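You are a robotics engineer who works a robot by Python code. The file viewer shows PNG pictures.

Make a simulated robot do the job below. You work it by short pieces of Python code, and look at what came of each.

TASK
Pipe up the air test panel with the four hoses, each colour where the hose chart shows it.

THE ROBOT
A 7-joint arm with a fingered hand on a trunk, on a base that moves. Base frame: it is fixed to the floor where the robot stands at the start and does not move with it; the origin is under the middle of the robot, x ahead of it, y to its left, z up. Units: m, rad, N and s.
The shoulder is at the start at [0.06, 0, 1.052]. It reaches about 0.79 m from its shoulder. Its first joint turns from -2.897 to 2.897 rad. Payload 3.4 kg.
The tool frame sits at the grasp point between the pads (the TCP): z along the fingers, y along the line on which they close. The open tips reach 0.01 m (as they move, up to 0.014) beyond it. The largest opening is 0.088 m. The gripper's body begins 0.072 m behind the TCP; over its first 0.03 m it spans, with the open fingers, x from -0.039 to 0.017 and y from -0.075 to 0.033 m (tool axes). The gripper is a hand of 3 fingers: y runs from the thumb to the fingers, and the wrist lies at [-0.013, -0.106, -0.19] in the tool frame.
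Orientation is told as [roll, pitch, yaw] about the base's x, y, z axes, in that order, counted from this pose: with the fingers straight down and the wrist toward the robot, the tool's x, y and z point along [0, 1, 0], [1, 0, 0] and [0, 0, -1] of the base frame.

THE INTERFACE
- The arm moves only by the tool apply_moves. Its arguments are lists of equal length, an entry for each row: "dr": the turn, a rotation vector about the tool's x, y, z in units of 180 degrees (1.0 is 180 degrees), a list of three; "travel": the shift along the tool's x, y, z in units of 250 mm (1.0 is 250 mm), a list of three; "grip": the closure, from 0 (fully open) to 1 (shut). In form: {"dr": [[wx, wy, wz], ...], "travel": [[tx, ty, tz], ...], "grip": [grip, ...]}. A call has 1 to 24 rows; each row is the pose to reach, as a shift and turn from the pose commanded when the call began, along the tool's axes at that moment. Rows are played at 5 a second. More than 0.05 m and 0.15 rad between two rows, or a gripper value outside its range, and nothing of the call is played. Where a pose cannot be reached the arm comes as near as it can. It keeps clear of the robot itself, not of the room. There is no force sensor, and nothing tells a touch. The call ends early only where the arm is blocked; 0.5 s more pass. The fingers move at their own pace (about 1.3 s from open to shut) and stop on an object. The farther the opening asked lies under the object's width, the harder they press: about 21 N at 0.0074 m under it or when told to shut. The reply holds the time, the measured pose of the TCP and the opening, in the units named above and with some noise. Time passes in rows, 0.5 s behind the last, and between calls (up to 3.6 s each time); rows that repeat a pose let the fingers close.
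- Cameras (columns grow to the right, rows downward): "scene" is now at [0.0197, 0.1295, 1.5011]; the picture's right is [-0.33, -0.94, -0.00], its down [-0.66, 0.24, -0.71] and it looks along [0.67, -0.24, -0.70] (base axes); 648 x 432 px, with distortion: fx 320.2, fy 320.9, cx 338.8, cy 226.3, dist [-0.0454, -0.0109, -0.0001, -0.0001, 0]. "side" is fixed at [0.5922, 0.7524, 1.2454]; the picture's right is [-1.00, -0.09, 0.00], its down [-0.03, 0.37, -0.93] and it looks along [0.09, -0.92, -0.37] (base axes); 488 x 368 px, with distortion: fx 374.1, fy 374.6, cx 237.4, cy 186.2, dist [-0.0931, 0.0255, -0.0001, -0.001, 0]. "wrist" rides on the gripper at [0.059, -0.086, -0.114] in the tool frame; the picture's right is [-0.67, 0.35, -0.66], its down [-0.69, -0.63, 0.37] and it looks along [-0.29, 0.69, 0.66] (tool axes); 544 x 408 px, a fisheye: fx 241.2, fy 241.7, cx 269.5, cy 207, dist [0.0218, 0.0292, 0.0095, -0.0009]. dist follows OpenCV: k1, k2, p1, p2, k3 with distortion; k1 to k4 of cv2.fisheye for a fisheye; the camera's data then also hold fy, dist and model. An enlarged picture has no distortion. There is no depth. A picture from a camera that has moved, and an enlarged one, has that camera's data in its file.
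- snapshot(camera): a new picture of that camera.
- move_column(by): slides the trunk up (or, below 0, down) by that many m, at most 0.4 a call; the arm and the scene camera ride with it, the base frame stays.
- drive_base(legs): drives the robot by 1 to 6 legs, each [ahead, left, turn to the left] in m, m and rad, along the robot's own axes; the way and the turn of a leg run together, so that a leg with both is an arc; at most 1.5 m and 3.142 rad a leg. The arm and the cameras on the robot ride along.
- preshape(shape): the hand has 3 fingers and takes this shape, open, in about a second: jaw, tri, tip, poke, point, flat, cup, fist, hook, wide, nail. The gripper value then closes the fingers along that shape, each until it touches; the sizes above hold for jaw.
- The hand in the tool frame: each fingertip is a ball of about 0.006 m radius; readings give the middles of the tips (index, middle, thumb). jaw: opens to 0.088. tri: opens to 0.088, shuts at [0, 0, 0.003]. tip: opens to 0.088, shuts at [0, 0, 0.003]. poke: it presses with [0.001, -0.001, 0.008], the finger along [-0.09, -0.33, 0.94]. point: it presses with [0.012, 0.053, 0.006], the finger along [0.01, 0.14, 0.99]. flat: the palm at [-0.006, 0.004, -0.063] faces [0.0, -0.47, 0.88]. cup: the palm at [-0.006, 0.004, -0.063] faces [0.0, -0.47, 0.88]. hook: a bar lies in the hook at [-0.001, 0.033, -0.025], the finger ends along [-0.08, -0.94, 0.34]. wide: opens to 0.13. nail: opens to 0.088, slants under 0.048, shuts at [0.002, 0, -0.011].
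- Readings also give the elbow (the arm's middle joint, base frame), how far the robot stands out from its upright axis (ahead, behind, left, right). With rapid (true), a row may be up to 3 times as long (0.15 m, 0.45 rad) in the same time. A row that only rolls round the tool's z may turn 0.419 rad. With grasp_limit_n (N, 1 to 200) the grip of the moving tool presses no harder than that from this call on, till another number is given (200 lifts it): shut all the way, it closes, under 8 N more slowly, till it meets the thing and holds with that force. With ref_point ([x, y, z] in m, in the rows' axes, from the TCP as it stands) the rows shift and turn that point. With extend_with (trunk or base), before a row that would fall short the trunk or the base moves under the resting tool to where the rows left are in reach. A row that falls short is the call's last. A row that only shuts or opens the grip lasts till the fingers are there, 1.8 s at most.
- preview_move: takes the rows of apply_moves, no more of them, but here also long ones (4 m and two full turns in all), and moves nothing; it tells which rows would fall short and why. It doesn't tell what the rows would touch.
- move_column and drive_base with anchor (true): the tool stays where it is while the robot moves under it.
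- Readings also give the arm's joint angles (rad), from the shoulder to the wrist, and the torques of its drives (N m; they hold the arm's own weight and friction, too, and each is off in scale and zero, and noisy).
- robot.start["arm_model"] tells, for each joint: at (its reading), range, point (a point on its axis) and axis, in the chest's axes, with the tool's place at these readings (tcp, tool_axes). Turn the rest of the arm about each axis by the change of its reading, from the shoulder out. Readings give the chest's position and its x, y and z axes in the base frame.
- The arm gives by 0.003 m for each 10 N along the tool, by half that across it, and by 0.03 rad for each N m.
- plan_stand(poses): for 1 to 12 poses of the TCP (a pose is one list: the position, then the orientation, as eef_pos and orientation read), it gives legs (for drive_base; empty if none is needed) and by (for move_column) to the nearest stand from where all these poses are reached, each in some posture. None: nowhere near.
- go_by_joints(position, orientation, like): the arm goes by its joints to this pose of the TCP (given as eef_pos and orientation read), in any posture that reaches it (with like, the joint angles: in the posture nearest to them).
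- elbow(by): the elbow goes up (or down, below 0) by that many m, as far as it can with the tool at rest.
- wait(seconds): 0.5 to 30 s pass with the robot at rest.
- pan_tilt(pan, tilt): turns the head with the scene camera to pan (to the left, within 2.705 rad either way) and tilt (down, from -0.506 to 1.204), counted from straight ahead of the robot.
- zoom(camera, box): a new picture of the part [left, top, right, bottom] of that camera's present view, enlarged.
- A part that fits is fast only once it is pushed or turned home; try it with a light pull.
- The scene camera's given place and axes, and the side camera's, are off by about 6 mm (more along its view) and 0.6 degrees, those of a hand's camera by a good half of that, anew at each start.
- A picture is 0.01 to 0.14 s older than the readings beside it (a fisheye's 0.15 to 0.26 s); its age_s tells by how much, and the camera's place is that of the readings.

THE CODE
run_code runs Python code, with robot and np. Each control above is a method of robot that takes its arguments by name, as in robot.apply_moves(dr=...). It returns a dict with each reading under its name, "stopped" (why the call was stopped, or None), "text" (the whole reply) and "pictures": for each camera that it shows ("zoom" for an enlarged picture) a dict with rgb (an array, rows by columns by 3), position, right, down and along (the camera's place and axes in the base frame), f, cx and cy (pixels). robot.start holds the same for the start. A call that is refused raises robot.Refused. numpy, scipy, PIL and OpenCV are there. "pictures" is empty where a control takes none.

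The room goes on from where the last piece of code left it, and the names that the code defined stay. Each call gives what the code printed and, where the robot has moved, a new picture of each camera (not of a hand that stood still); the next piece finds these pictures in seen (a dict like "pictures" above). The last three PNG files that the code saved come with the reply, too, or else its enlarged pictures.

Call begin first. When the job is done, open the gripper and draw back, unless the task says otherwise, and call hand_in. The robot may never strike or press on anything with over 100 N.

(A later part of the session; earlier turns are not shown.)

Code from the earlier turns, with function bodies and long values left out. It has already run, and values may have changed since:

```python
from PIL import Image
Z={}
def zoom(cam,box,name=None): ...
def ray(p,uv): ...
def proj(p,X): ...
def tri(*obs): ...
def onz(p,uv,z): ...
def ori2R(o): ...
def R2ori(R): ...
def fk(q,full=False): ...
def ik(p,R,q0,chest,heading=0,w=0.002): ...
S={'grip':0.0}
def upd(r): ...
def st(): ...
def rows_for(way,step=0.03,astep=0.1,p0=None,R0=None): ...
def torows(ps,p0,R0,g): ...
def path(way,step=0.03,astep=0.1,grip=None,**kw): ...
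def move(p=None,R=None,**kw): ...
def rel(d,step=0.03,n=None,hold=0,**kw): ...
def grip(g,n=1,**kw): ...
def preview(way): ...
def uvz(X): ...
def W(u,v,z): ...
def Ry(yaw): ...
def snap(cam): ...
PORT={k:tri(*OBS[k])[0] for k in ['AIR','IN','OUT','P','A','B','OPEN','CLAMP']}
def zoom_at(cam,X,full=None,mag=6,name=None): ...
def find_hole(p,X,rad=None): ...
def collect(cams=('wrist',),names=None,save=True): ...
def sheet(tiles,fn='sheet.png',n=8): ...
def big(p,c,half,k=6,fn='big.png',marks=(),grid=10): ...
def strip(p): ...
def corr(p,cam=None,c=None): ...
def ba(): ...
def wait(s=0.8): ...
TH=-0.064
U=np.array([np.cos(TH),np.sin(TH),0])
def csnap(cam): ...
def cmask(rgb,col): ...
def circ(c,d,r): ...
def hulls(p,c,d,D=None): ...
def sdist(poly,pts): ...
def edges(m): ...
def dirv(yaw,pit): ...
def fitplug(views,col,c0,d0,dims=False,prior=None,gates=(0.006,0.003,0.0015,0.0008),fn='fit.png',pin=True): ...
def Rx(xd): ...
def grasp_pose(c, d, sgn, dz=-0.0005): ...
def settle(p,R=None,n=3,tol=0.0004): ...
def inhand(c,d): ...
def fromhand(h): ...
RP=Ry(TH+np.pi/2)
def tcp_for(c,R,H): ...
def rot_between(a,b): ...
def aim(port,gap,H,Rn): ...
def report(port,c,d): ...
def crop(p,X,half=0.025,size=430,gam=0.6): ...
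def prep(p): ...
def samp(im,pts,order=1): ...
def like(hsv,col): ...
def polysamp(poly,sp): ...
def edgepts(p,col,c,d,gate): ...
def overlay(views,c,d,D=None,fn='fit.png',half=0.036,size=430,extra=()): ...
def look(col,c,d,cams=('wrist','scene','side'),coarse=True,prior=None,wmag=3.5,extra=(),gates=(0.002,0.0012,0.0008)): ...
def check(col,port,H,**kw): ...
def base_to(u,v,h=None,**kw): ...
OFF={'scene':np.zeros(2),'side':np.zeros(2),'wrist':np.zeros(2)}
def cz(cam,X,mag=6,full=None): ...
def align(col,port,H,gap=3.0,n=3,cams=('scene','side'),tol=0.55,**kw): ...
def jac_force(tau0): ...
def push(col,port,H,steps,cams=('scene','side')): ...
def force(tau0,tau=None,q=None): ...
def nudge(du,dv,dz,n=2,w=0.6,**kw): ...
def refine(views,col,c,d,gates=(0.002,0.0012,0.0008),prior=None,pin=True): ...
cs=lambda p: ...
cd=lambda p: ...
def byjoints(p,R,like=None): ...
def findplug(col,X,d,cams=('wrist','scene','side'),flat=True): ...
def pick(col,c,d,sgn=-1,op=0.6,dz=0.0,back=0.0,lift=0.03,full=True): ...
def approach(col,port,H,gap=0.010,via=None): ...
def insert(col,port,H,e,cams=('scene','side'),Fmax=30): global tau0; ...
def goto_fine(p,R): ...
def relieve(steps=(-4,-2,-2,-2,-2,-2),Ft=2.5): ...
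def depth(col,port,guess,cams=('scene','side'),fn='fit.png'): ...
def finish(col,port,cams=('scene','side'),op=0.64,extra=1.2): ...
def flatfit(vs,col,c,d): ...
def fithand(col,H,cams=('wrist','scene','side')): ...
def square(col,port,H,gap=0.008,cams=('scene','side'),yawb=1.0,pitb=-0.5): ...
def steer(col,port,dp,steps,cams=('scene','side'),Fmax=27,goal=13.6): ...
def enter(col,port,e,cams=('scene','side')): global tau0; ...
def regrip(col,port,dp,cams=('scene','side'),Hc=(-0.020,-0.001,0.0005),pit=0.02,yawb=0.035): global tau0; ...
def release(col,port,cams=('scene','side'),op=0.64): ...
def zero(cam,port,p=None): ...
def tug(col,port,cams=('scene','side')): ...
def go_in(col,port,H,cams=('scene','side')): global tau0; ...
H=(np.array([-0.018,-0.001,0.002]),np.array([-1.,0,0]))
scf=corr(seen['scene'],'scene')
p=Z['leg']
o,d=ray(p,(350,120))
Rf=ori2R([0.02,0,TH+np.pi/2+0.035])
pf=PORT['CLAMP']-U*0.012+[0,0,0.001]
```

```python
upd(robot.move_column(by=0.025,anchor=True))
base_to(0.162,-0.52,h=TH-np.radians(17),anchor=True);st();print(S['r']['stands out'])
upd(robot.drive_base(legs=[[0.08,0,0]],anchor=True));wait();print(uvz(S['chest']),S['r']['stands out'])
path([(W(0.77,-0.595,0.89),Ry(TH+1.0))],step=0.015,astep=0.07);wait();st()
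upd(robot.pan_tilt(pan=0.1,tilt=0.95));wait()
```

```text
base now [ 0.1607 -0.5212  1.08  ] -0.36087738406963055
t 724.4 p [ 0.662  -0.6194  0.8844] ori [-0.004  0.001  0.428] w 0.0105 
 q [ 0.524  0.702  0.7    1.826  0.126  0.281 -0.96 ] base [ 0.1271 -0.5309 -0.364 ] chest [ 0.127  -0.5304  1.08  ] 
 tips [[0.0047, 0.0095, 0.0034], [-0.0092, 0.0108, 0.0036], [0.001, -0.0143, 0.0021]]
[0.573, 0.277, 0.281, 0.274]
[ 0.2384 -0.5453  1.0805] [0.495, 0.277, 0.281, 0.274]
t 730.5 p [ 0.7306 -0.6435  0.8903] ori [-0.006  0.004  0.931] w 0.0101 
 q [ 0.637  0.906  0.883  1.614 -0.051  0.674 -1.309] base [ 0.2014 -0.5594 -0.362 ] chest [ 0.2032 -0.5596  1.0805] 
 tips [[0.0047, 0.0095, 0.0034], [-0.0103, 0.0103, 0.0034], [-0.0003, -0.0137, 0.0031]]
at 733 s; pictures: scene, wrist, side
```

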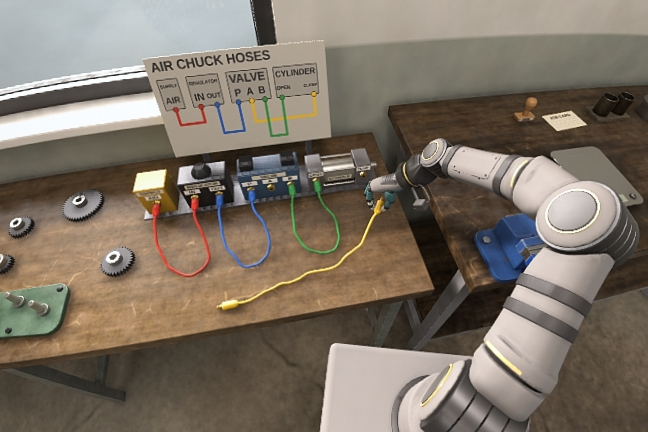

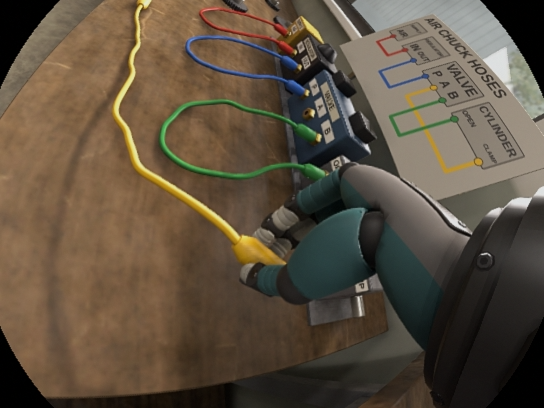

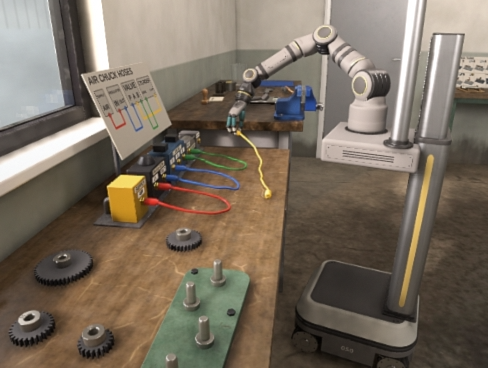

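```python
Z['leg2']=corr(zoom('scene',[365,255,500,360]),'scene')
Z['whl']=corr(zoom('side',[270,280,390,368]),'side')
Z['leg3']=corr(zoom('side',[250,115,330,175]),'side')
```

```text
at 733 s; pictures: 1715_zoom.png, 1716_zoom.png, 1717_zoom.png
```

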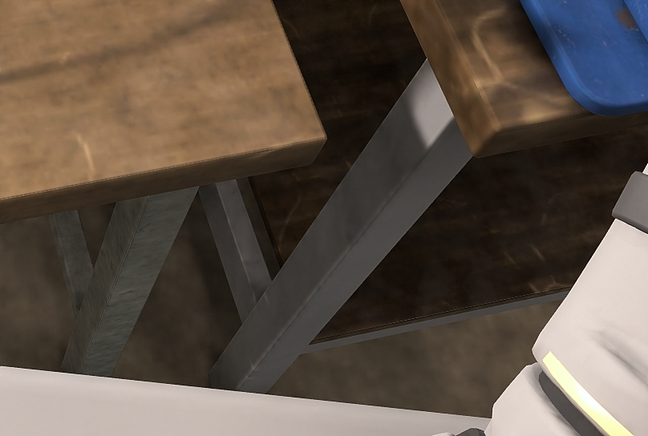

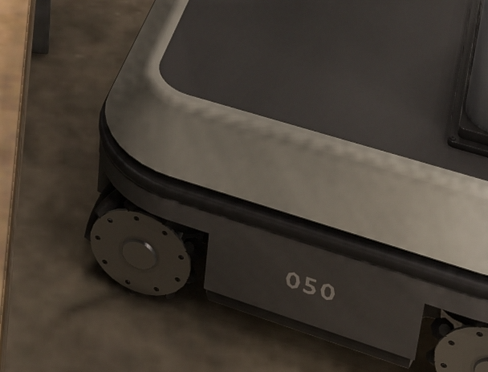

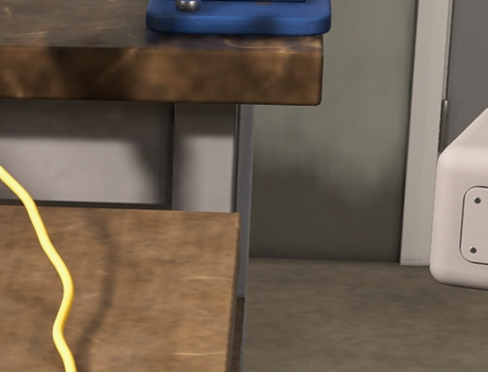

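```python
def vert(*obs):
    A=[];b=[]
    for p,uv in obs:
        o,d=ray(p,uv);n=np.array([d[1],-d[0]]);n/=np.linalg.norm(n);A.append(n);b.append(n@o[:2])
    x=np.linalg.lstsq(np.array(A),np.array(b),rcond=None)[0];return uvz(np.r_[x,0])
print('L2 front-left',vert((Z['leg2'],(452,119)),(Z['leg2'],(236,388)),(Z['leg3'],(238,150))),vert((Z['leg'],(350,122)),(Z['leg'],(333,372)),(Z['leg3'],(238,150))))
print('L2 front-right',vert((Z['leg2'],(473,156)),(Z['leg2'],(268,392)),(Z['leg3'],(238,150))))
print('top corner',uvz(tri((Z['leg2'],(497,128)),(Z['leg3'],(322,48)),(Z['leg'],(347,92)))[0]))
print('platform corner bottom',[uvz(onz(Z['leg3'],(432,275),z)) for z in (0.83,0.84,0.85)])
```

```text
L2 front-left [ 0.5719 -0.7772  0.    ] [ 0.572  -0.7815  0.    ]
L2 front-right [ 0.5726 -0.8229  0.    ]
top corner [ 0.517  -0.736   0.9053]
platform corner bottom [array([ 0.4526, -0.4873,  0.83  ]), array([ 0.4549, -0.4566,  0.84  ]), array([ 0.4572, -0.426 ,  0.85  ])]
at 733 s; pictures: none, as the robot has not moved
```

```python
r=upd(robot.drive_base(legs=[[0.09,0,0]],anchor=True));wait();print(uvz(S['chest']),S['r']['stands out'],r['stopped'])
move(W(0.82,-0.595,0.875),RP,step=0.015,astep=0.07);wait();st()
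H=fithand('yellow',H,cams=('scene','side'))
```

```text
[ 0.3239 -0.5714  1.0804] [0.468, 0.27, 0.281, 0.274] None
t 739.1 p [ 0.7812 -0.6444  0.8756] ori [0.    0.002 1.504] w 0.0088 
 q [ 0.586  1.054  0.956  1.503 -0.188  1.019 -1.663] base [ 0.2854 -0.5891 -0.359 ] chest [ 0.287  -0.5909  1.0804] 
 tips [[0.0055, 0.0098, 0.0045], [-0.0093, 0.0112, 0.0033], [-0.0003, -0.0137, 0.0031]]
inhand [-0.0178 -0.0004  0.0002] [-0.9974  0.0115 -0.0712] [np.int64(166), np.int64(171), np.int64(172)]
at 739 s; pictures: scene, wrist, side, fit.png
```

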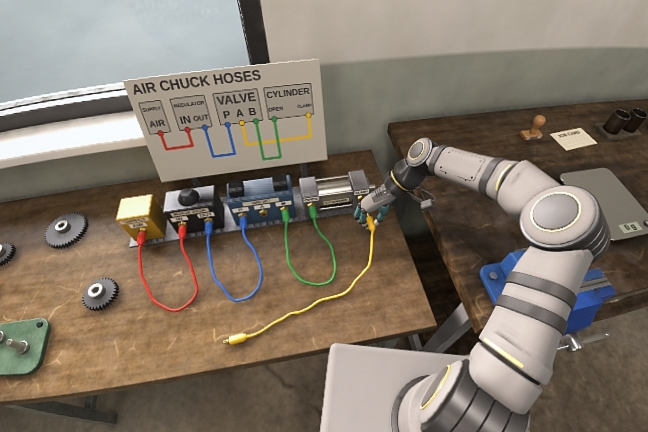

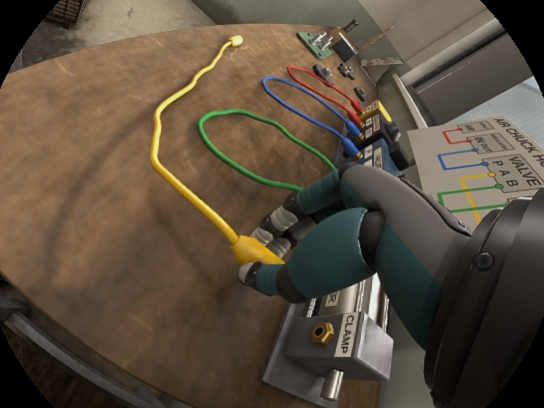

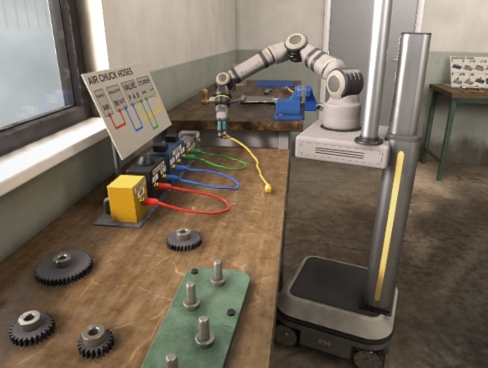

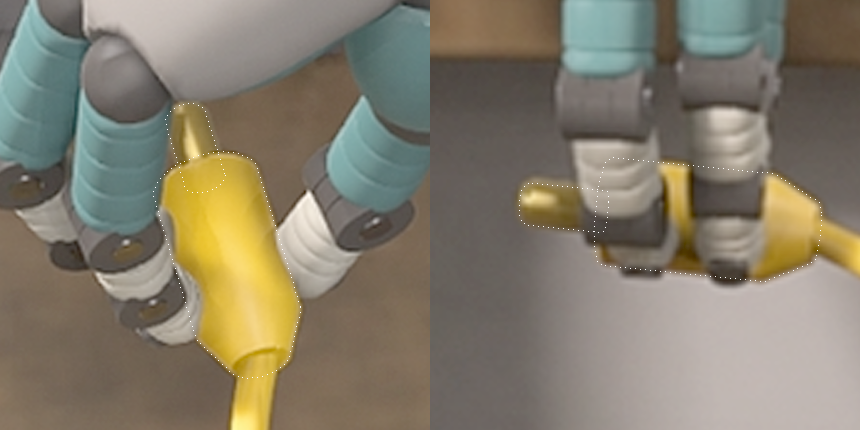

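```python
H=approach('yellow','CLAMP',H,gap=0.010);print(S['r']['elbow'])
```

```text
t 743.2 p [ 0.8369 -0.6507  0.8536] ori [ 0.072 -0.001  1.495] w 0.0088 
 q [ 0.332  1.272  0.873  1.016 -0.211  1.236 -1.641] base [ 0.2854 -0.5891 -0.359 ] chest [ 0.2871 -0.5909  1.0804] 
 tips [[0.0055, 0.0098, 0.0045], [-0.0093, 0.0112, 0.0033], [-0.0003, -0.0137, 0.0031]]
zero scene CLAMP (np.float32(0.99189055), array([ 0.75, -1.75]))
tip-port (u,v,z) mm [-9.88  1.49  0.37] dir yaw,pitch deg [0.2 0.8] inhand [-0.0163  0.002   0.0002] [-0.9962  0.0148 -0.0855] w 0.0088 t 743.2
[0.5554, -0.7559, 1.1359]
at 743 s; pictures: scene, wrist, side, fit.png
```

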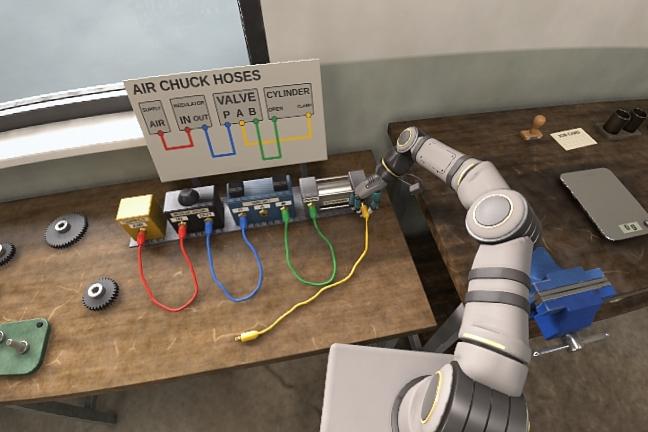

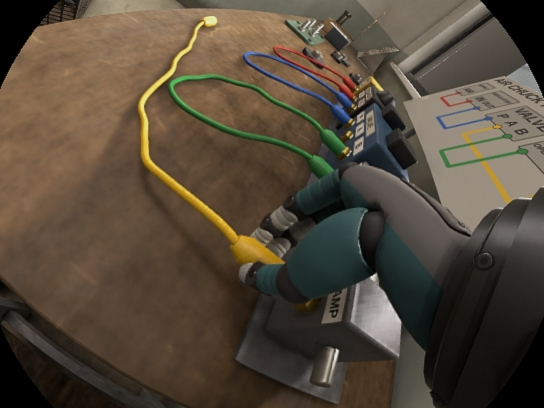

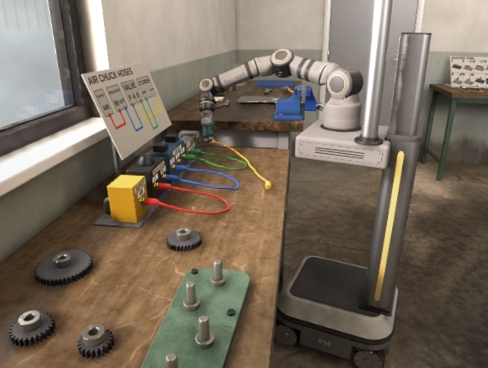

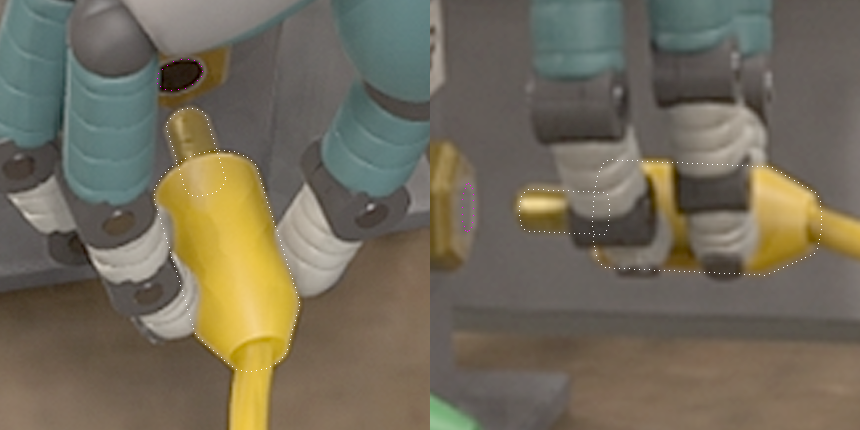

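```python
H,dp=go_in('yellow','CLAMP',H)
```

```text
tip-port (u,v,z) mm [-6.67  0.06  0.27] dir yaw,pitch deg [ 1.2 -0.2] inhand [-0.0177  0.0005  0.    ] [-0.9961  0.0146 -0.0874] w 0.0088 t 744.6
tip-port (u,v,z) mm [-6.69  0.09  0.28] dir yaw,pitch deg [ 1.2 -0.1] inhand [-0.0177  0.0006  0.    ] [-0.996   0.0134 -0.0889] w 0.0088 t 744.6
moved [ 3.7 -1.3 -1.4] F [-0.1 -0.2  0.9] tips [[0.0055, 0.0098, 0.0045], [-0.0093, 0.0112, 0.0033], [-0.0003, -0.0137, 0.0031]]
tip-port (u,v,z) mm [-4.01 -0.28 -0.81] dir yaw,pitch deg [ 1.1 -0.3] inhand [-0.0166  0.0015 -0.0002] [-0.9962  0.012  -0.086 ] w 0.0088 t 746.0
moved [-0.4  2.4  2.4] F [-0.2 -0.3  0.2] tips [[0.0055, 0.0098, 0.0045], [-0.0093, 0.0112, 0.0033], [-0.0003, -0.0137, 0.0031]]
tip-port (u,v,z) mm [-2.53  0.21  0.73] dir yaw,pitch deg [ 1.3 -0.3] inhand [-0.0185 -0.0005  0.0005] [-0.9961  0.016  -0.0865] w 0.0088 t 747.4
moved [ 0.7 -1.9 -1.4] F [-0.1 -0.6  0.8] tips [[0.0055, 0.0098, 0.0045], [-0.0093, 0.0112, 0.0033], [-0.0003, -0.0137, 0.0031]]
tip-port (u,v,z) mm [-2.28 -0.11  0.34] dir yaw,pitch deg [1.9 0.1] inhand [-0.018   0.0009 -0.0004] [-0.9954  0.0268 -0.0925] w 0.0088 t 748.7
moved [7.5 2.6 0.1] F [ 3.2 -0.4 -0.3] tips [[0.0055, 0.0098, 0.0045], [-0.0093, 0.0112, 0.0033], [0.0005, -0.0138, 0.0028]]
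   CLAMP shoulder-port mm [-11.   -0.   -0.1] depth 3.0 dir [1.2 0.2] n 73 inhand [-0.0158 -0.001   0.0004] w 0.0089
moved [ 0.3 -1.8 -0.7] F [ 6.3 -0.6 -0.4] tips [[0.0055, 0.0098, 0.0045], [-0.0093, 0.0112, 0.0033], [0.0005, -0.0138, 0.0028]]
   CLAMP shoulder-port mm [-9.9  0.3 -0.1] depth 4.1 dir [0.3 0.5] n 76 inhand [-0.0165  0.0011 -0.0004] w 0.009
moved [ 4.1  0.7 -0.9] F [ 6.9 -1.  -0.7] tips [[0.0043, 0.0095, 0.004], [-0.0093, 0.0112, 0.0033], [-0.0006, -0.015, 0.0032]]
   CLAMP shoulder-port mm [-6.6  0.3  0. ] depth 7.4 dir [0.2 0.1] n 75 inhand [-0.0156  0.0004 -0.0014] w 0.0092
t 755.4 p [ 0.8547 -0.6518  0.8522] ori [0.096 0.003 1.518] w 0.0092 
 q [ 0.208  1.372  0.853  0.742 -0.222  1.386 -1.655] base [ 0.2854 -0.5891 -0.359 ] chest [ 0.2866 -0.5906  1.0804] 
 tips [[0.0043, 0.0095, 0.004], [-0.0093, 0.0112, 0.0033], [-0.0006, -0.015, 0.0032]]
at 755 s; pictures: scene, wrist, side, fit.png
```

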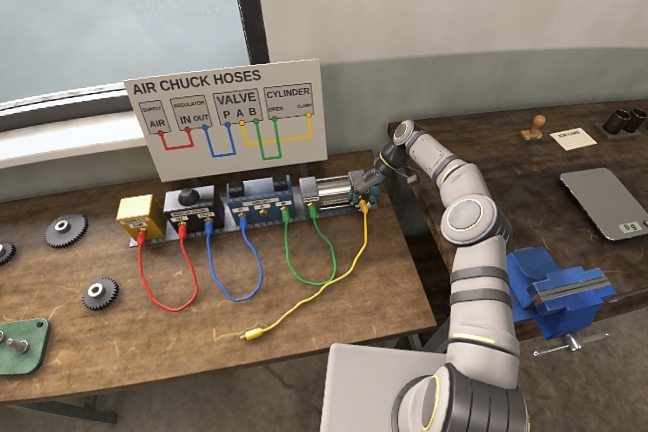

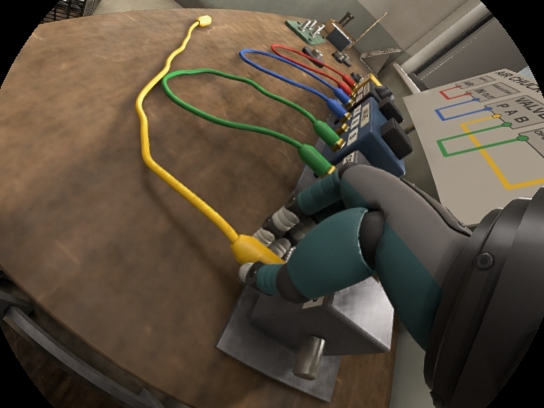

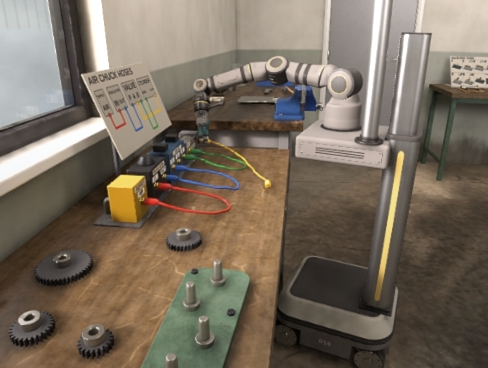

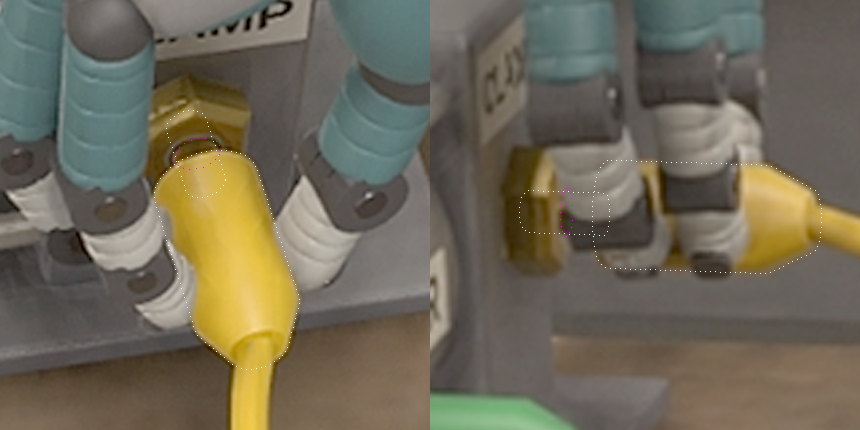

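```python
dp=regrip('yellow','CLAMP',dp,Hc=(-0.019,-0.001,0.0005),pit=0.0)
dp=steer('yellow','CLAMP',dp,(3,2,2,1.5,1.5,1.5,1.5,1.5,1.5));st()
```

```text
moved [-2.7 -0.2  1.5] F [ 0.5 -0.8  0.5] tips [[0.0043, 0.0095, 0.004], [-0.0093, 0.0112, 0.0033], [-0.0006, -0.015, 0.0032]]
   CLAMP shoulder-port mm [-6.3  0.6 -0.4] depth 7.7 dir [-1.1  1.3] n 102 inhand [-0.0193 -0.0002  0.0004] w 0.0258
[-4.7  1.6  0.4] [[0.0104, 0.0087, 0.0028], [-0.0086, 0.0097, 0.002], [0.0006, -0.0149, 0.0028]]
   CLAMP shoulder-port mm [-6.4 -0.1 -0.2] depth 7.6 dir [ 2.9 -0.1] n 62 inhand [-0.0171  0.0001  0.0004] w 0.0086
moved [-0.7  2.7 -0.9] F [11.2 -0.7 -0.1] tips [[0.0035, 0.0108, 0.0047], [-0.01, 0.0103, 0.0027], [0.0013, -0.0131, 0.002]]
   CLAMP shoulder-port mm [-5.7  0.8 -0. ] depth 8.3 dir [-2.5  1.4] n 44 inhand [-0.0184 -0.0018 -0.0007] w 0.0091
moved [ 0.2 -0.3 -0.1] F [14.2 -1.7 -0.4] tips [[0.0035, 0.0108, 0.0047], [-0.01, 0.0103, 0.0027], [0.0013, -0.0131, 0.002]]
   CLAMP shoulder-port mm [-5.6  1.  -0.1] depth 8.4 dir [-2.6  1.3] n 53 inhand [-0.0183 -0.0014 -0.0008] w 0.0091
moved [ 1.5 -1.   0.4] F [19.1 -1.3 -0.5] tips [[0.0035, 0.0108, 0.0047], [-0.0094, 0.0106, 0.0029], [-0.0009, -0.0129, 0.0026]]
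   CLAMP shoulder-port mm [-4.4  1.  -0. ] depth 9.6 dir [-1.7 -0.6] n 67 inhand [-0.018  -0.0004 -0.0005] w 0.0091
moved [ 1.3 -2.1  0.7] F [15.5 -0.  -0.8] tips [[0.0084, 0.01, 0.0041], [-0.0102, 0.0118, 0.0034], [-0.0009, -0.0129, 0.0026]]
   CLAMP shoulder-port mm [-3.8  0.1  0.2] depth 10.2 dir [ 2.3 -0. ] n 71 inhand [-0.0173  0.001   0.    ] w 0.0086
moved [2.3 0.4 1.5] F [16.4  1.6 -1.2] tips [[0.0084, 0.01, 0.0041], [-0.0091, 0.0114, 0.0032], [0.0012, -0.0136, 0.0029]]
   CLAMP shoulder-port mm [-3.1  0.2  0.1] depth 10.9 dir [ 1.4 -0.4] n 75 inhand [-0.0158  0.0007  0.0017] w 0.0073
moved [ 1.1  1.5 -1.9] F [16.3 -0.5 -0.3] tips [[0.005, 0.0113, 0.004], [-0.0097, 0.0109, 0.003], [0.0012, -0.0119, 0.0022]]
   CLAMP shoulder-port mm [-0.3  0.4  0. ] depth 13.7 dir [-1.2 -0. ] n 71 inhand [-0.0174 -0.0006 -0.0002] w 0.0079
t 777.3 p [ 0.8593 -0.6514  0.852 ] ori [ 0.009 -0.005  1.543] w 0.0079 
 q [ 0.251  1.346  0.873  0.827 -0.223  1.3   -1.723] base [ 0.2854 -0.5891 -0.359 ] chest [ 0.2847 -0.5908  1.0801] 
 tips [[0.005, 0.0113, 0.004], [-0.0097, 0.0109, 0.003], [0.0012, -0.0119, 0.0022]]
at 777 s; pictures: scene, wrist, side, fit.png
```

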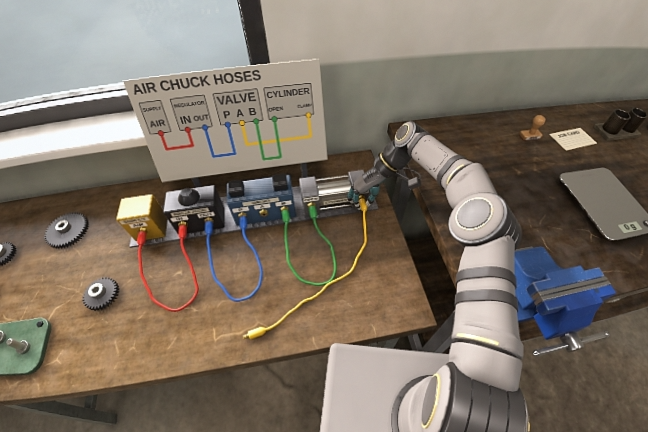

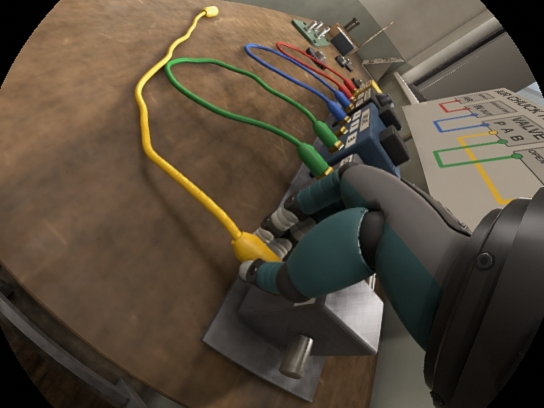

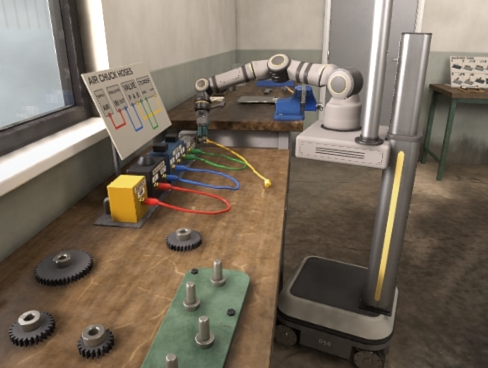

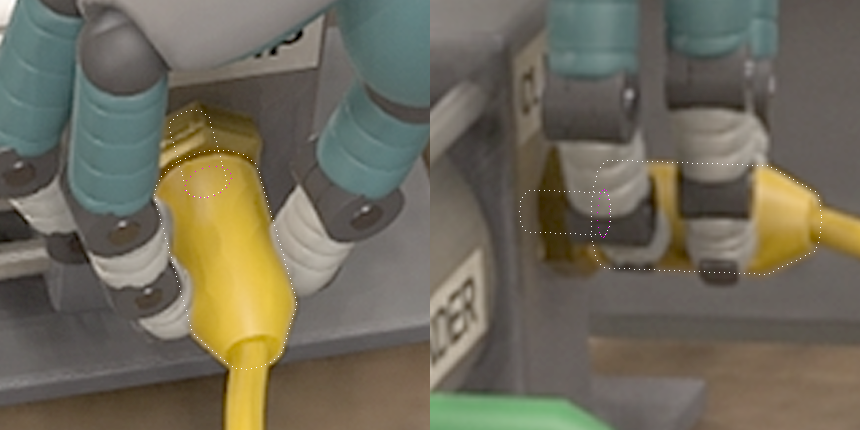

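```python
nudge(1.5,0,0);dp=depth('yellow','CLAMP',14)
if tug('yellow','CLAMP')>13.0:
    release('yellow','CLAMP')
    move(W(0.82,-0.55,1.0),RP)
    r=upd(robot.drive_base(legs=[[-0.17,0,0]]));wait();print(uvz(S['chest']))
    base_to(0.16,-0.42,h=TH);OFF['scene']=np.zeros(2)
    upd(robot.move_column(by=-0.02));upd(robot.pan_tilt(pan=-0.1,tilt=0.9));wait();st()
```

```text
moved [ 0.6 -0.8  1.3] F [19.4  0.  -1.2] tips [[0.0042, 0.0103, 0.0043], [-0.0097, 0.0109, 0.003], [0.0001, -0.0128, 0.0034]]
   CLAMP shoulder-port mm [0.4 0.5 0. ] depth 14.4 dir [-0.8 -0.1] n 76 inhand [-0.0175  0.0003  0.0011] w 0.0089
moved [-1.   0.1 -0.8] F [12.8  0.6 -0.4] tips [[0.0042, 0.0103, 0.0043], [-0.0097, 0.0109, 0.003], [-0.001, -0.0128, 0.0032]]
moved [-1.8 -0.4 -0.4] F [8.1 0.8 0.2] tips [[0.0042, 0.0103, 0.0043], [-0.0097, 0.0109, 0.003], [-0.001, -0.0128, 0.0032]]
moved [0.3 0.1 0.4] F [3.3 1.2 0.7] tips [[0.0042, 0.0103, 0.0043], [-0.0097, 0.0109, 0.003], [-0.001, -0.0127, 0.003]]
moved [-0.9 -0.6  0. ] F [-0.9  0.   1.5] tips [[0.0037, 0.01, 0.0039], [-0.0097, 0.0109, 0.003], [-0.0028, -0.013, 0.0019]]
moved [ 1.9  0.  -0.8] F [-9.5  1.1  2. ] tips [[0.0077, 0.0088, 0.0039], [-0.0095, 0.0102, 0.0019], [-0.0026, -0.0139, 0.0027]]
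   CLAMP shoulder-port mm [0.1 0.1 0.2] depth 14.1 dir [ 2.2 -0.9] n 66 inhand [-0.0187  0.0006 -0.0005] w 0.0085
moved [-0.7  0.6  0.9] F [ 4.2 -0.   1.3] tips [[0.0015, 0.0097, 0.0025], [-0.0095, 0.0102, 0.0019], [-0.0012, -0.0129, 0.0021]]
   CLAMP shoulder-port mm [0.4 0.2 0.3] depth 14.4 dir [ 0.2 -0.4] n 125 inhand [-0.0639 -0.003   0.0809] w 0.0314
[ 0.1629 -0.5216  1.0806]
base now [ 0.1585 -0.4212  1.0815] -0.06555036934928919
t 802.2 p [ 0.6092 -0.2946  0.9806] ori [0.001 0.009 1.801] w 0.0314 
 q [ 0.572  0.812  1.094  1.485 -0.066  1.173 -1.501] base [ 0.128  -0.4299 -0.069 ] chest [ 0.1319 -0.4296  1.0634] 
 tips [[0.0051, 0.0228, 0.0028], [-0.0101, 0.0212, 0.004], [-0.0006, -0.0229, 0.0033]]
at 802 s; pictures: scene, wrist, side, fit.png, done.png
```

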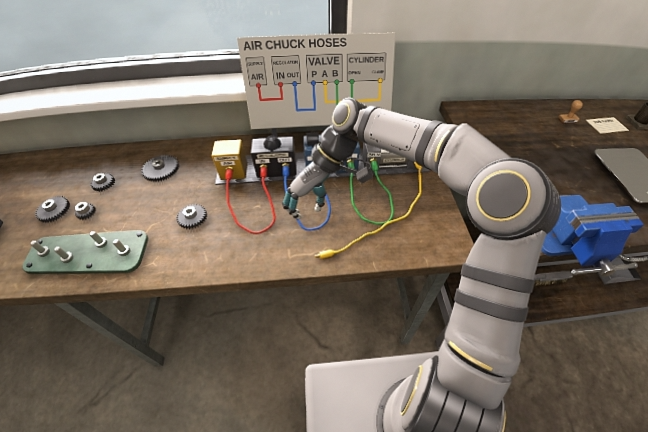

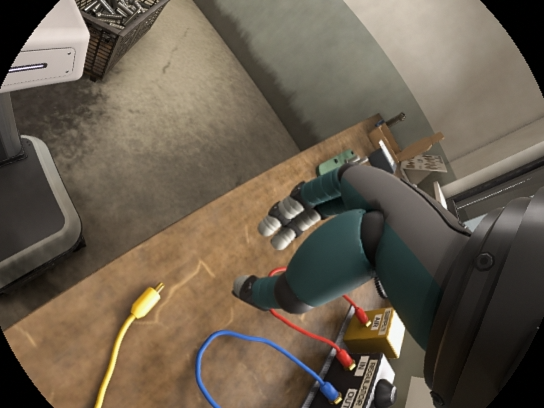

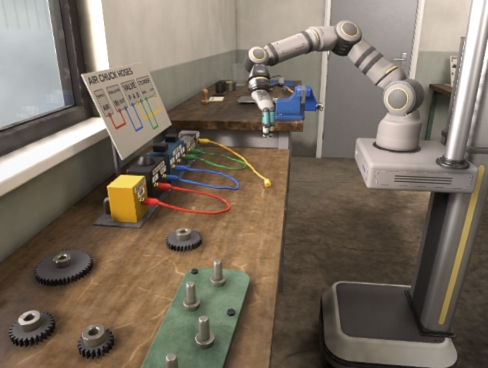

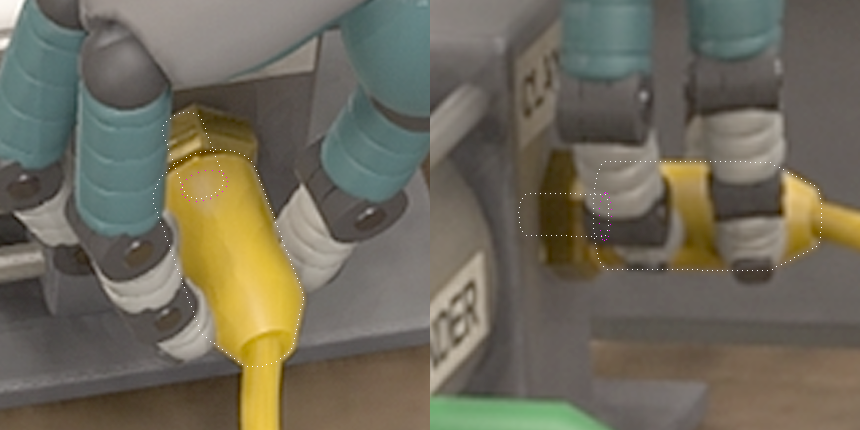

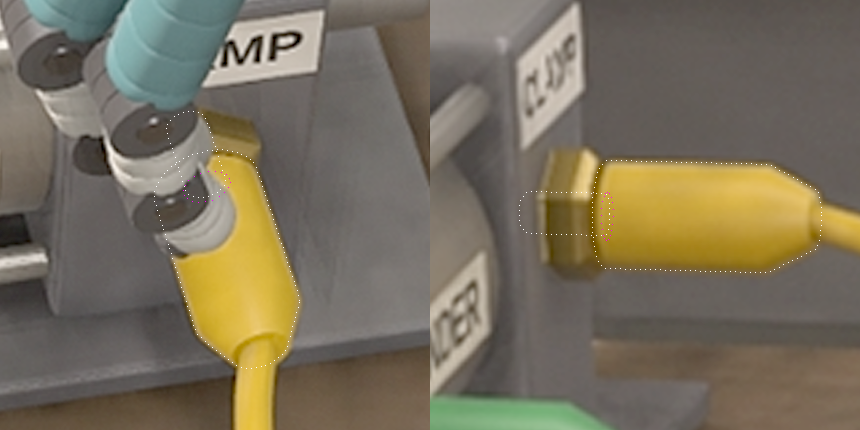

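```python
scf=corr(seen['scene'],'scene');wrf=corr(seen['wrist'],'wrist');sdf=corr(seen['side'],'side')
X=tri((scf,(326,254)),(wrf,(146,302)),(sdf,(267,183)))[0];print(uvz(X))
cc,dd=findplug('yellow',X,W(-0.15,1,0),cams=('wrist','scene'));cc,dd=flatfit(S['views'],'yellow',cc,dd)
gp,gR=grasp_pose(cc,dd,-1);print(R2ori(gR))
for bu,bv in [(0.325,-0.42),(0.25,-0.42),(0.25,-0.48)]:
    q,e=ik(gp,gR,np.array([0.2,0.9,0.6,1.5,0.1,1.2,-2.0]),W(bu,bv,1.06),TH);print(bu,bv,q,e)
```

```text
[ 0.6264 -0.2897  0.8107]
plug [ 0.6227 -0.2744  0.811 ] [-0.1712  0.9852 -0.0096]
plug [ 0.6228 -0.2744  0.8107] [-0.1741  0.9847 -0.0028]
[ 0.      0.     -3.0306]
0.325 -0.42 [ 0.1961  0.8036  0.7206  1.9405 -0.3102  1.2213 -2.5909] 1.9955136909321087e-05
0.25 -0.42 [ 0.1189  0.9479  0.6407  1.5915 -0.3379  1.4037 -2.6771] 1.6459562787973833e-05
0.25 -0.48 [-0.0316  1.0233  0.6504  1.4477 -0.301   1.4412 -2.5881] 1.9660010953852613e-05
at 802 s; pictures: fit.png
```

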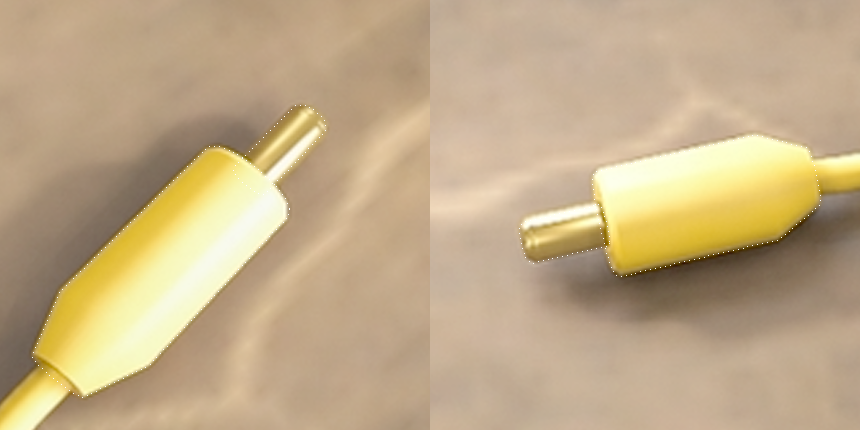

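```python
base_to(0.325,-0.40);OFF['scene']=np.zeros(2)
path([(W(0.70,-0.28,0.96),Ry(TH+2.4)),(gp+W(0.01,-0.03,0.07),gR)]);wait();st()
cc,dd=findplug('yellow',cc-dd*0.017,dd,cams=('wrist','scene'));cc,dd=flatfit(S['views'],'yellow',cc,dd);Image.open('fit.png').save('pre.png')
```

```text
base now [ 0.3249 -0.4004  1.0624] -0.06735311385674617
t 809.2 p [ 0.6143 -0.3626  0.8818] ori [-0.004  0.002 -3.032] w 0.0314 
 q [ 0.689  0.892  1.197  1.997 -0.545  1.497 -2.456] base [ 0.296  -0.4231 -0.074 ] chest [ 0.2985 -0.4204  1.0624] 
 tips [[0.0051, 0.0228, 0.0028], [-0.0101, 0.0212, 0.004], [-0.0006, -0.0229, 0.0033]]
plug [ 0.6227 -0.2741  0.8119] [-0.1689  0.9855 -0.0129]
plug [ 0.6226 -0.2741  0.8116] [-0.1704  0.9854 -0.005 ]
at 809 s; pictures: scene, wrist, side, fit.png, pre.png
```

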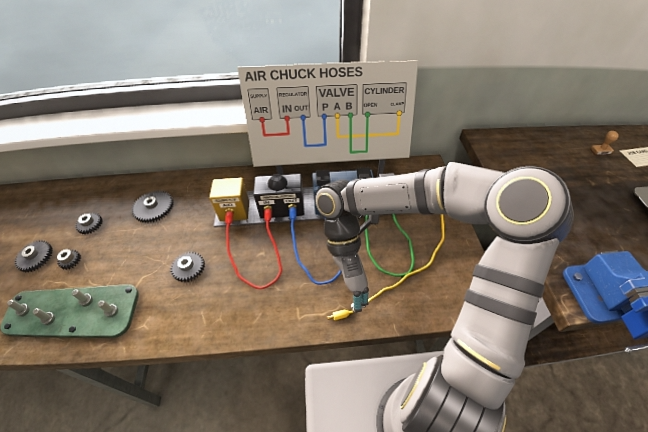

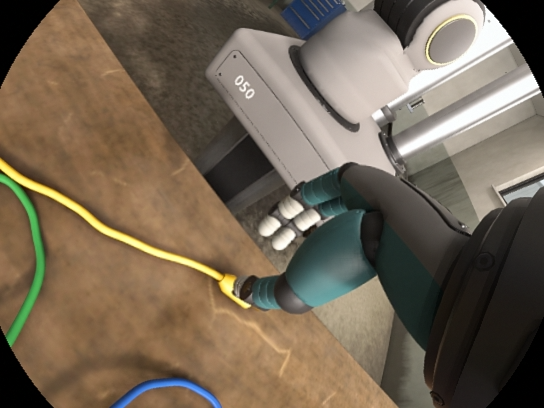

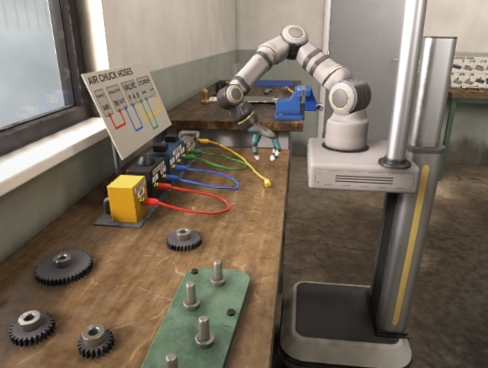

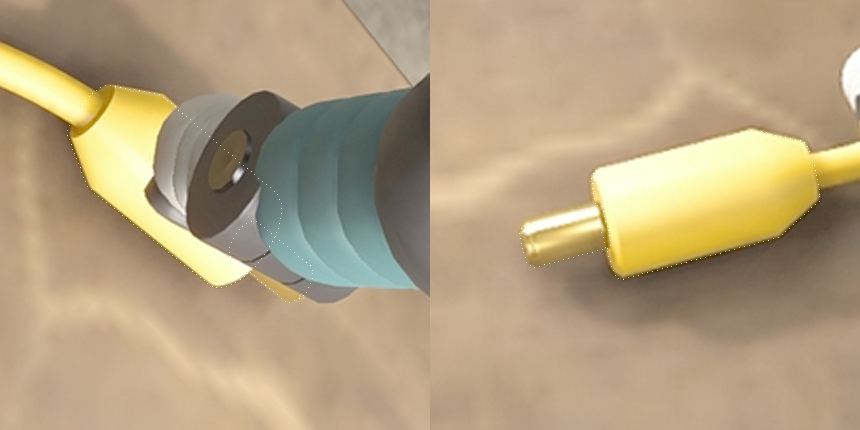

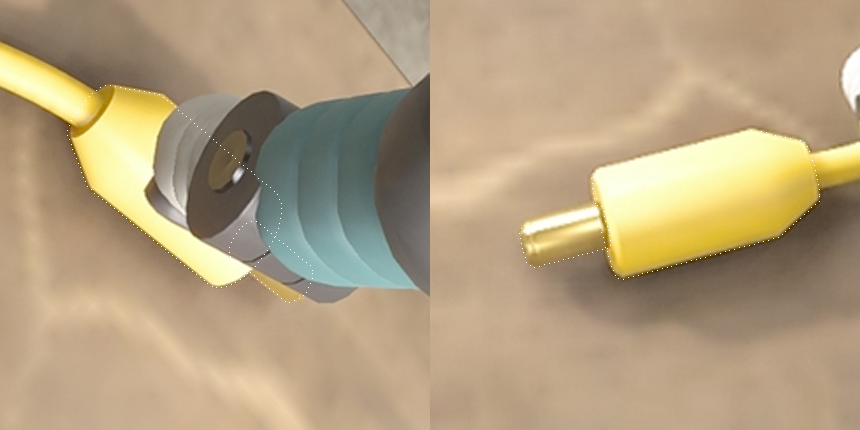

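```python
H=pick('yellow',cc,dd,op=0.64,dz=-0.0008,back=0.0,full=False,lift=0.02);st()
path([(W(0.645,-0.32,0.885),Ry(TH+2.9)),(W(0.70,-0.33,0.905),Ry(TH+2.3)),(W(0.78,-0.335,0.90),Ry(TH+1.75)),(W(0.82,-0.335,0.885),RP)],step=0.015,astep=0.08);wait();st()
H=fithand('yellow',H,cams=('scene','side'))
```

```text
at [-0.3  0.5  0.8]
w 0.0109 [[0.0057, 0.012, 0.0027], [-0.0092, 0.0108, 0.0039], [0.0004, -0.0127, 0.0026]]
w 0.0109 [[0.0057, 0.012, 0.0027], [-0.0092, 0.0108, 0.0039], [0.0004, -0.0127, 0.0026]]
t 818.6 p [ 0.6062 -0.332   0.8333] ori [-0.002  0.002 -3.033] w 0.0109 
 q [ 0.534  0.998  1.086  1.983 -0.604  1.375 -2.374] base [ 0.296  -0.4231 -0.074 ] chest [ 0.2985 -0.4203  1.0624] 
 tips [[0.0057, 0.012, 0.0027], [-0.0092, 0.0108, 0.0039], [0.0004, -0.0127, 0.0026]]
t 824.7 p [ 0.7956 -0.3879  0.8839] ori [0.003 0.    1.505] w 0.0107 
 q [ 0.768  0.935  0.958  1.59  -0.091  0.935 -1.567] base [ 0.2959 -0.4231 -0.074 ] chest [ 0.2975 -0.4206  1.0622] 
 tips [[0.0057, 0.012, 0.0027], [-0.0091, 0.0097, 0.004], [0.0003, -0.0131, 0.0025]]
inhand [-0.0176 -0.0009  0.0023] [-0.9949 -0.1002  0.0125] [np.int64(117), np.int64(120), np.int64(119)]
at 825 s; pictures: scene, wrist, side, fit.png
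```

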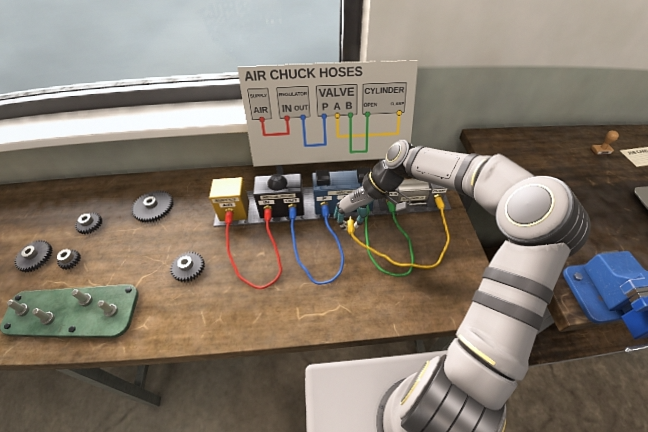

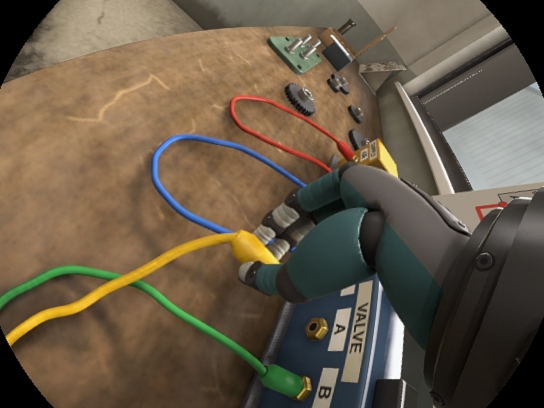

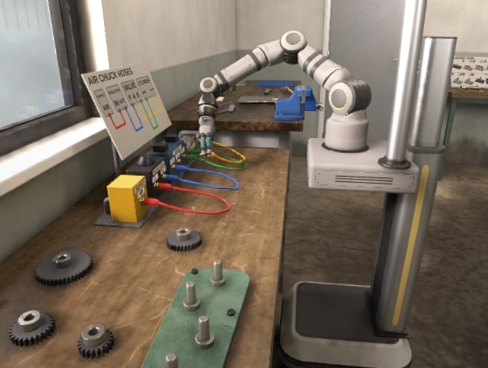

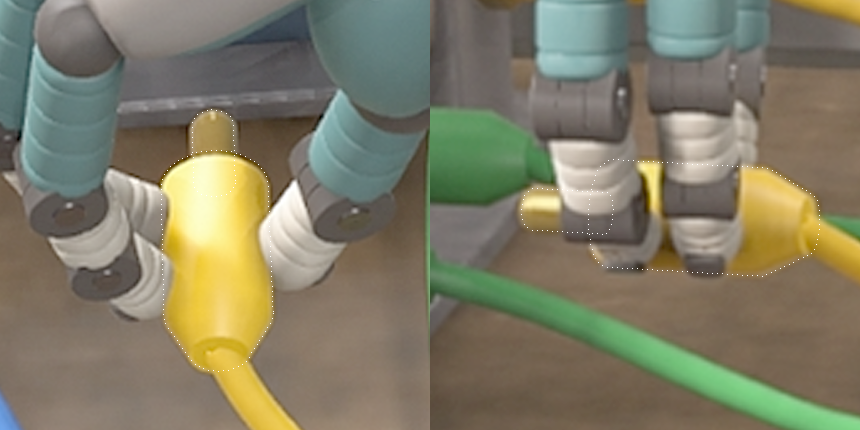

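```python
H=approach('yellow','A',H,gap=0.010)
```

```text
t 829.1 p [ 0.8535 -0.3889  0.854 ] ori [-0.013 -0.001  1.609] w 0.0107 
 q [ 0.55   1.166  0.88   1.175 -0.168  1.11  -1.655] base [ 0.296  -0.4231 -0.074 ] chest [ 0.2977 -0.4205  1.0622] 
 tips [[0.0057, 0.012, 0.0027], [-0.0091, 0.0097, 0.004], [0.0003, -0.0131, 0.0025]]
zero scene A (np.float32(0.9962362), array([-0.75,  0.  ]))
tip-port (u,v,z) mm [-10.43  -1.43   0.07] dir yaw,pitch deg [-0.4 -0.2] inhand [-0.0162 -0.0025  0.0025] [-0.994  -0.1087  0.0158] w 0.0107 t 829.1
at 829 s; pictures: scene, wrist, side, fit.png
```

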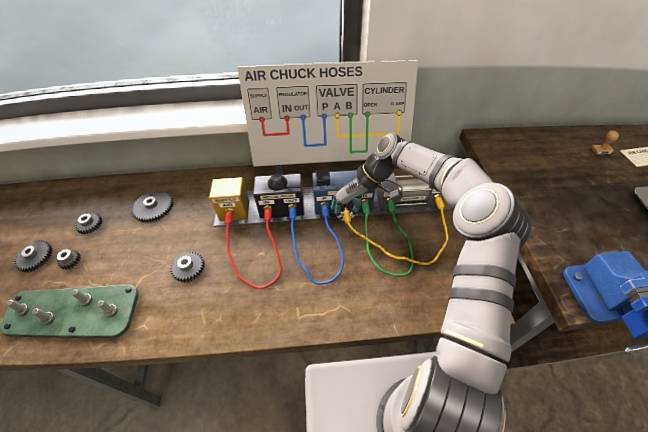

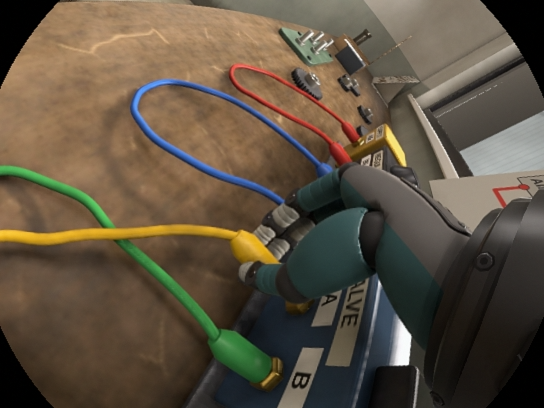

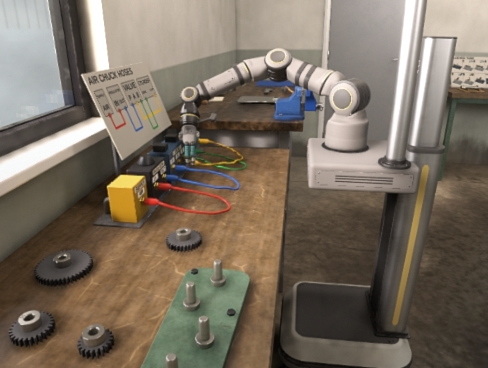

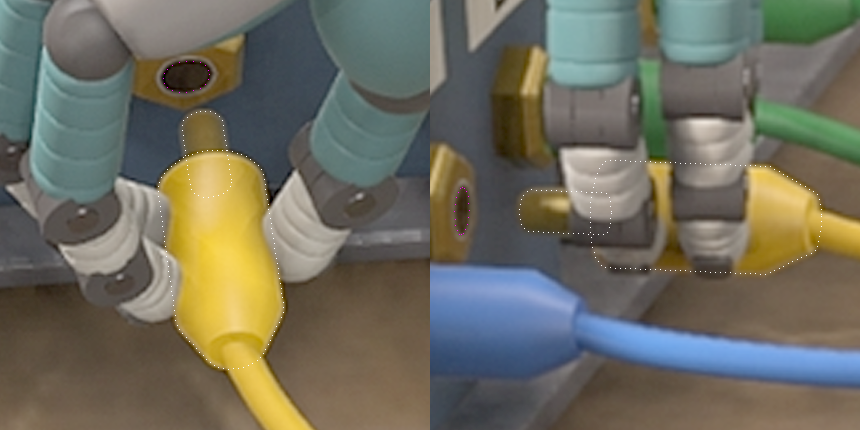

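```python
H,dp=go_in('yellow','A',H)
```

```text
tip-port (u,v,z) mm [-7.56  0.17  0.04] dir yaw,pitch deg [ 0.6 -0.8] inhand [-0.0174 -0.0016  0.0043] [-0.9942 -0.1061  0.0194] w 0.0107 t 830.5
tip-port (u,v,z) mm [-7.54  0.14 -0.08] dir yaw,pitch deg [ 0.5 -0.8] inhand [-0.0174 -0.0016  0.0045] [-0.9939 -0.1082  0.0193] w 0.0107 t 830.5
moved [ 3.6 -0.1 -2.1] F [ 0.  -0.2  0.5] tips [[0.0057, 0.012, 0.0027], [-0.0091, 0.0097, 0.004], [0.0003, -0.0131, 0.0025]]
tip-port (u,v,z) mm [-4.85 -0.18  0.26] dir yaw,pitch deg [ 0.8 -0.3] inhand [-0.0164 -0.0019  0.0022] [-0.9947 -0.1025  0.0106] w 0.0107 t 831.9
moved [ 3.1 -0.  -0.2] F [-0.  -0.2  0.6] tips [[0.0057, 0.012, 0.0027], [-0.0091, 0.0111, 0.0041], [0.0003, -0.0131, 0.0025]]
tip-port (u,v,z) mm [-2.53  0.41  0.4 ] dir yaw,pitch deg [1. 0.] inhand [-0.0157 -0.0012  0.0019] [-0.995  -0.0995  0.0052] w 0.011 t 833.4
moved [ 0.6 -0.2 -0.1] F [-0.  -0.4  0.6] tips [[0.0057, 0.012, 0.0027], [-0.0091, 0.0111, 0.0041], [0.0003, -0.0131, 0.0025]]
tip-port (u,v,z) mm [-2.43 -0.25 -0.25] dir yaw,pitch deg [ 0.9 -0.4] inhand [-0.0152 -0.0016  0.0023] [-0.9949 -0.1006  0.0114] w 0.011 t 834.6
moved [4.9 0.4 0.2] F [ 3.9  0.4 -1.2] tips [[0.0057, 0.012, 0.0027], [-0.0091, 0.0111, 0.0041], [0.0006, -0.0133, 0.0017]]
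   A shoulder-port mm [-10.7  -0.1   0.1] depth 3.3 dir [0.8 0.2] n 81 inhand [-0.016  -0.0018  0.0022] w 0.0121
moved [1.3 0.6 0. ] F [ 7.7  0.7 -1.5] tips [[0.0057, 0.012, 0.0027], [-0.0091, 0.0111, 0.0041], [0.0006, -0.0133, 0.0017]]
   A shoulder-port mm [-9.5 -0.1  0.2] depth 4.5 dir [0.7 0.2] n 80 inhand [-0.0158 -0.0024  0.0021] w 0.0121
moved [ 3.6 -0.5 -0.1] F [ 7.6  0.5 -1.2] tips [[0.0057, 0.012, 0.0027], [-0.0091, 0.0111, 0.0041], [0.0006, -0.0128, 0.0035]]
   A shoulder-port mm [-6.5 -0.1  0.3] depth 7.5 dir [ 0.4 -0.4] n 76 inhand [-0.0153 -0.0018  0.002 ] w 0.0115
t 840.7 p [ 0.8724 -0.3897  0.8538] ori [-0.003  0.001  1.626] w 0.0115 
 q [ 0.457  1.244  0.862  0.97  -0.178  1.22  -1.667] base [ 0.2959 -0.4231 -0.074 ] chest [ 0.2983 -0.4207  1.0628] 
 tips [[0.0057, 0.012, 0.0027], [-0.0091, 0.0111, 0.0041], [0.0006, -0.0128, 0.0035]]
at 841 s; pictures: scene, wrist, side, fit.png
```

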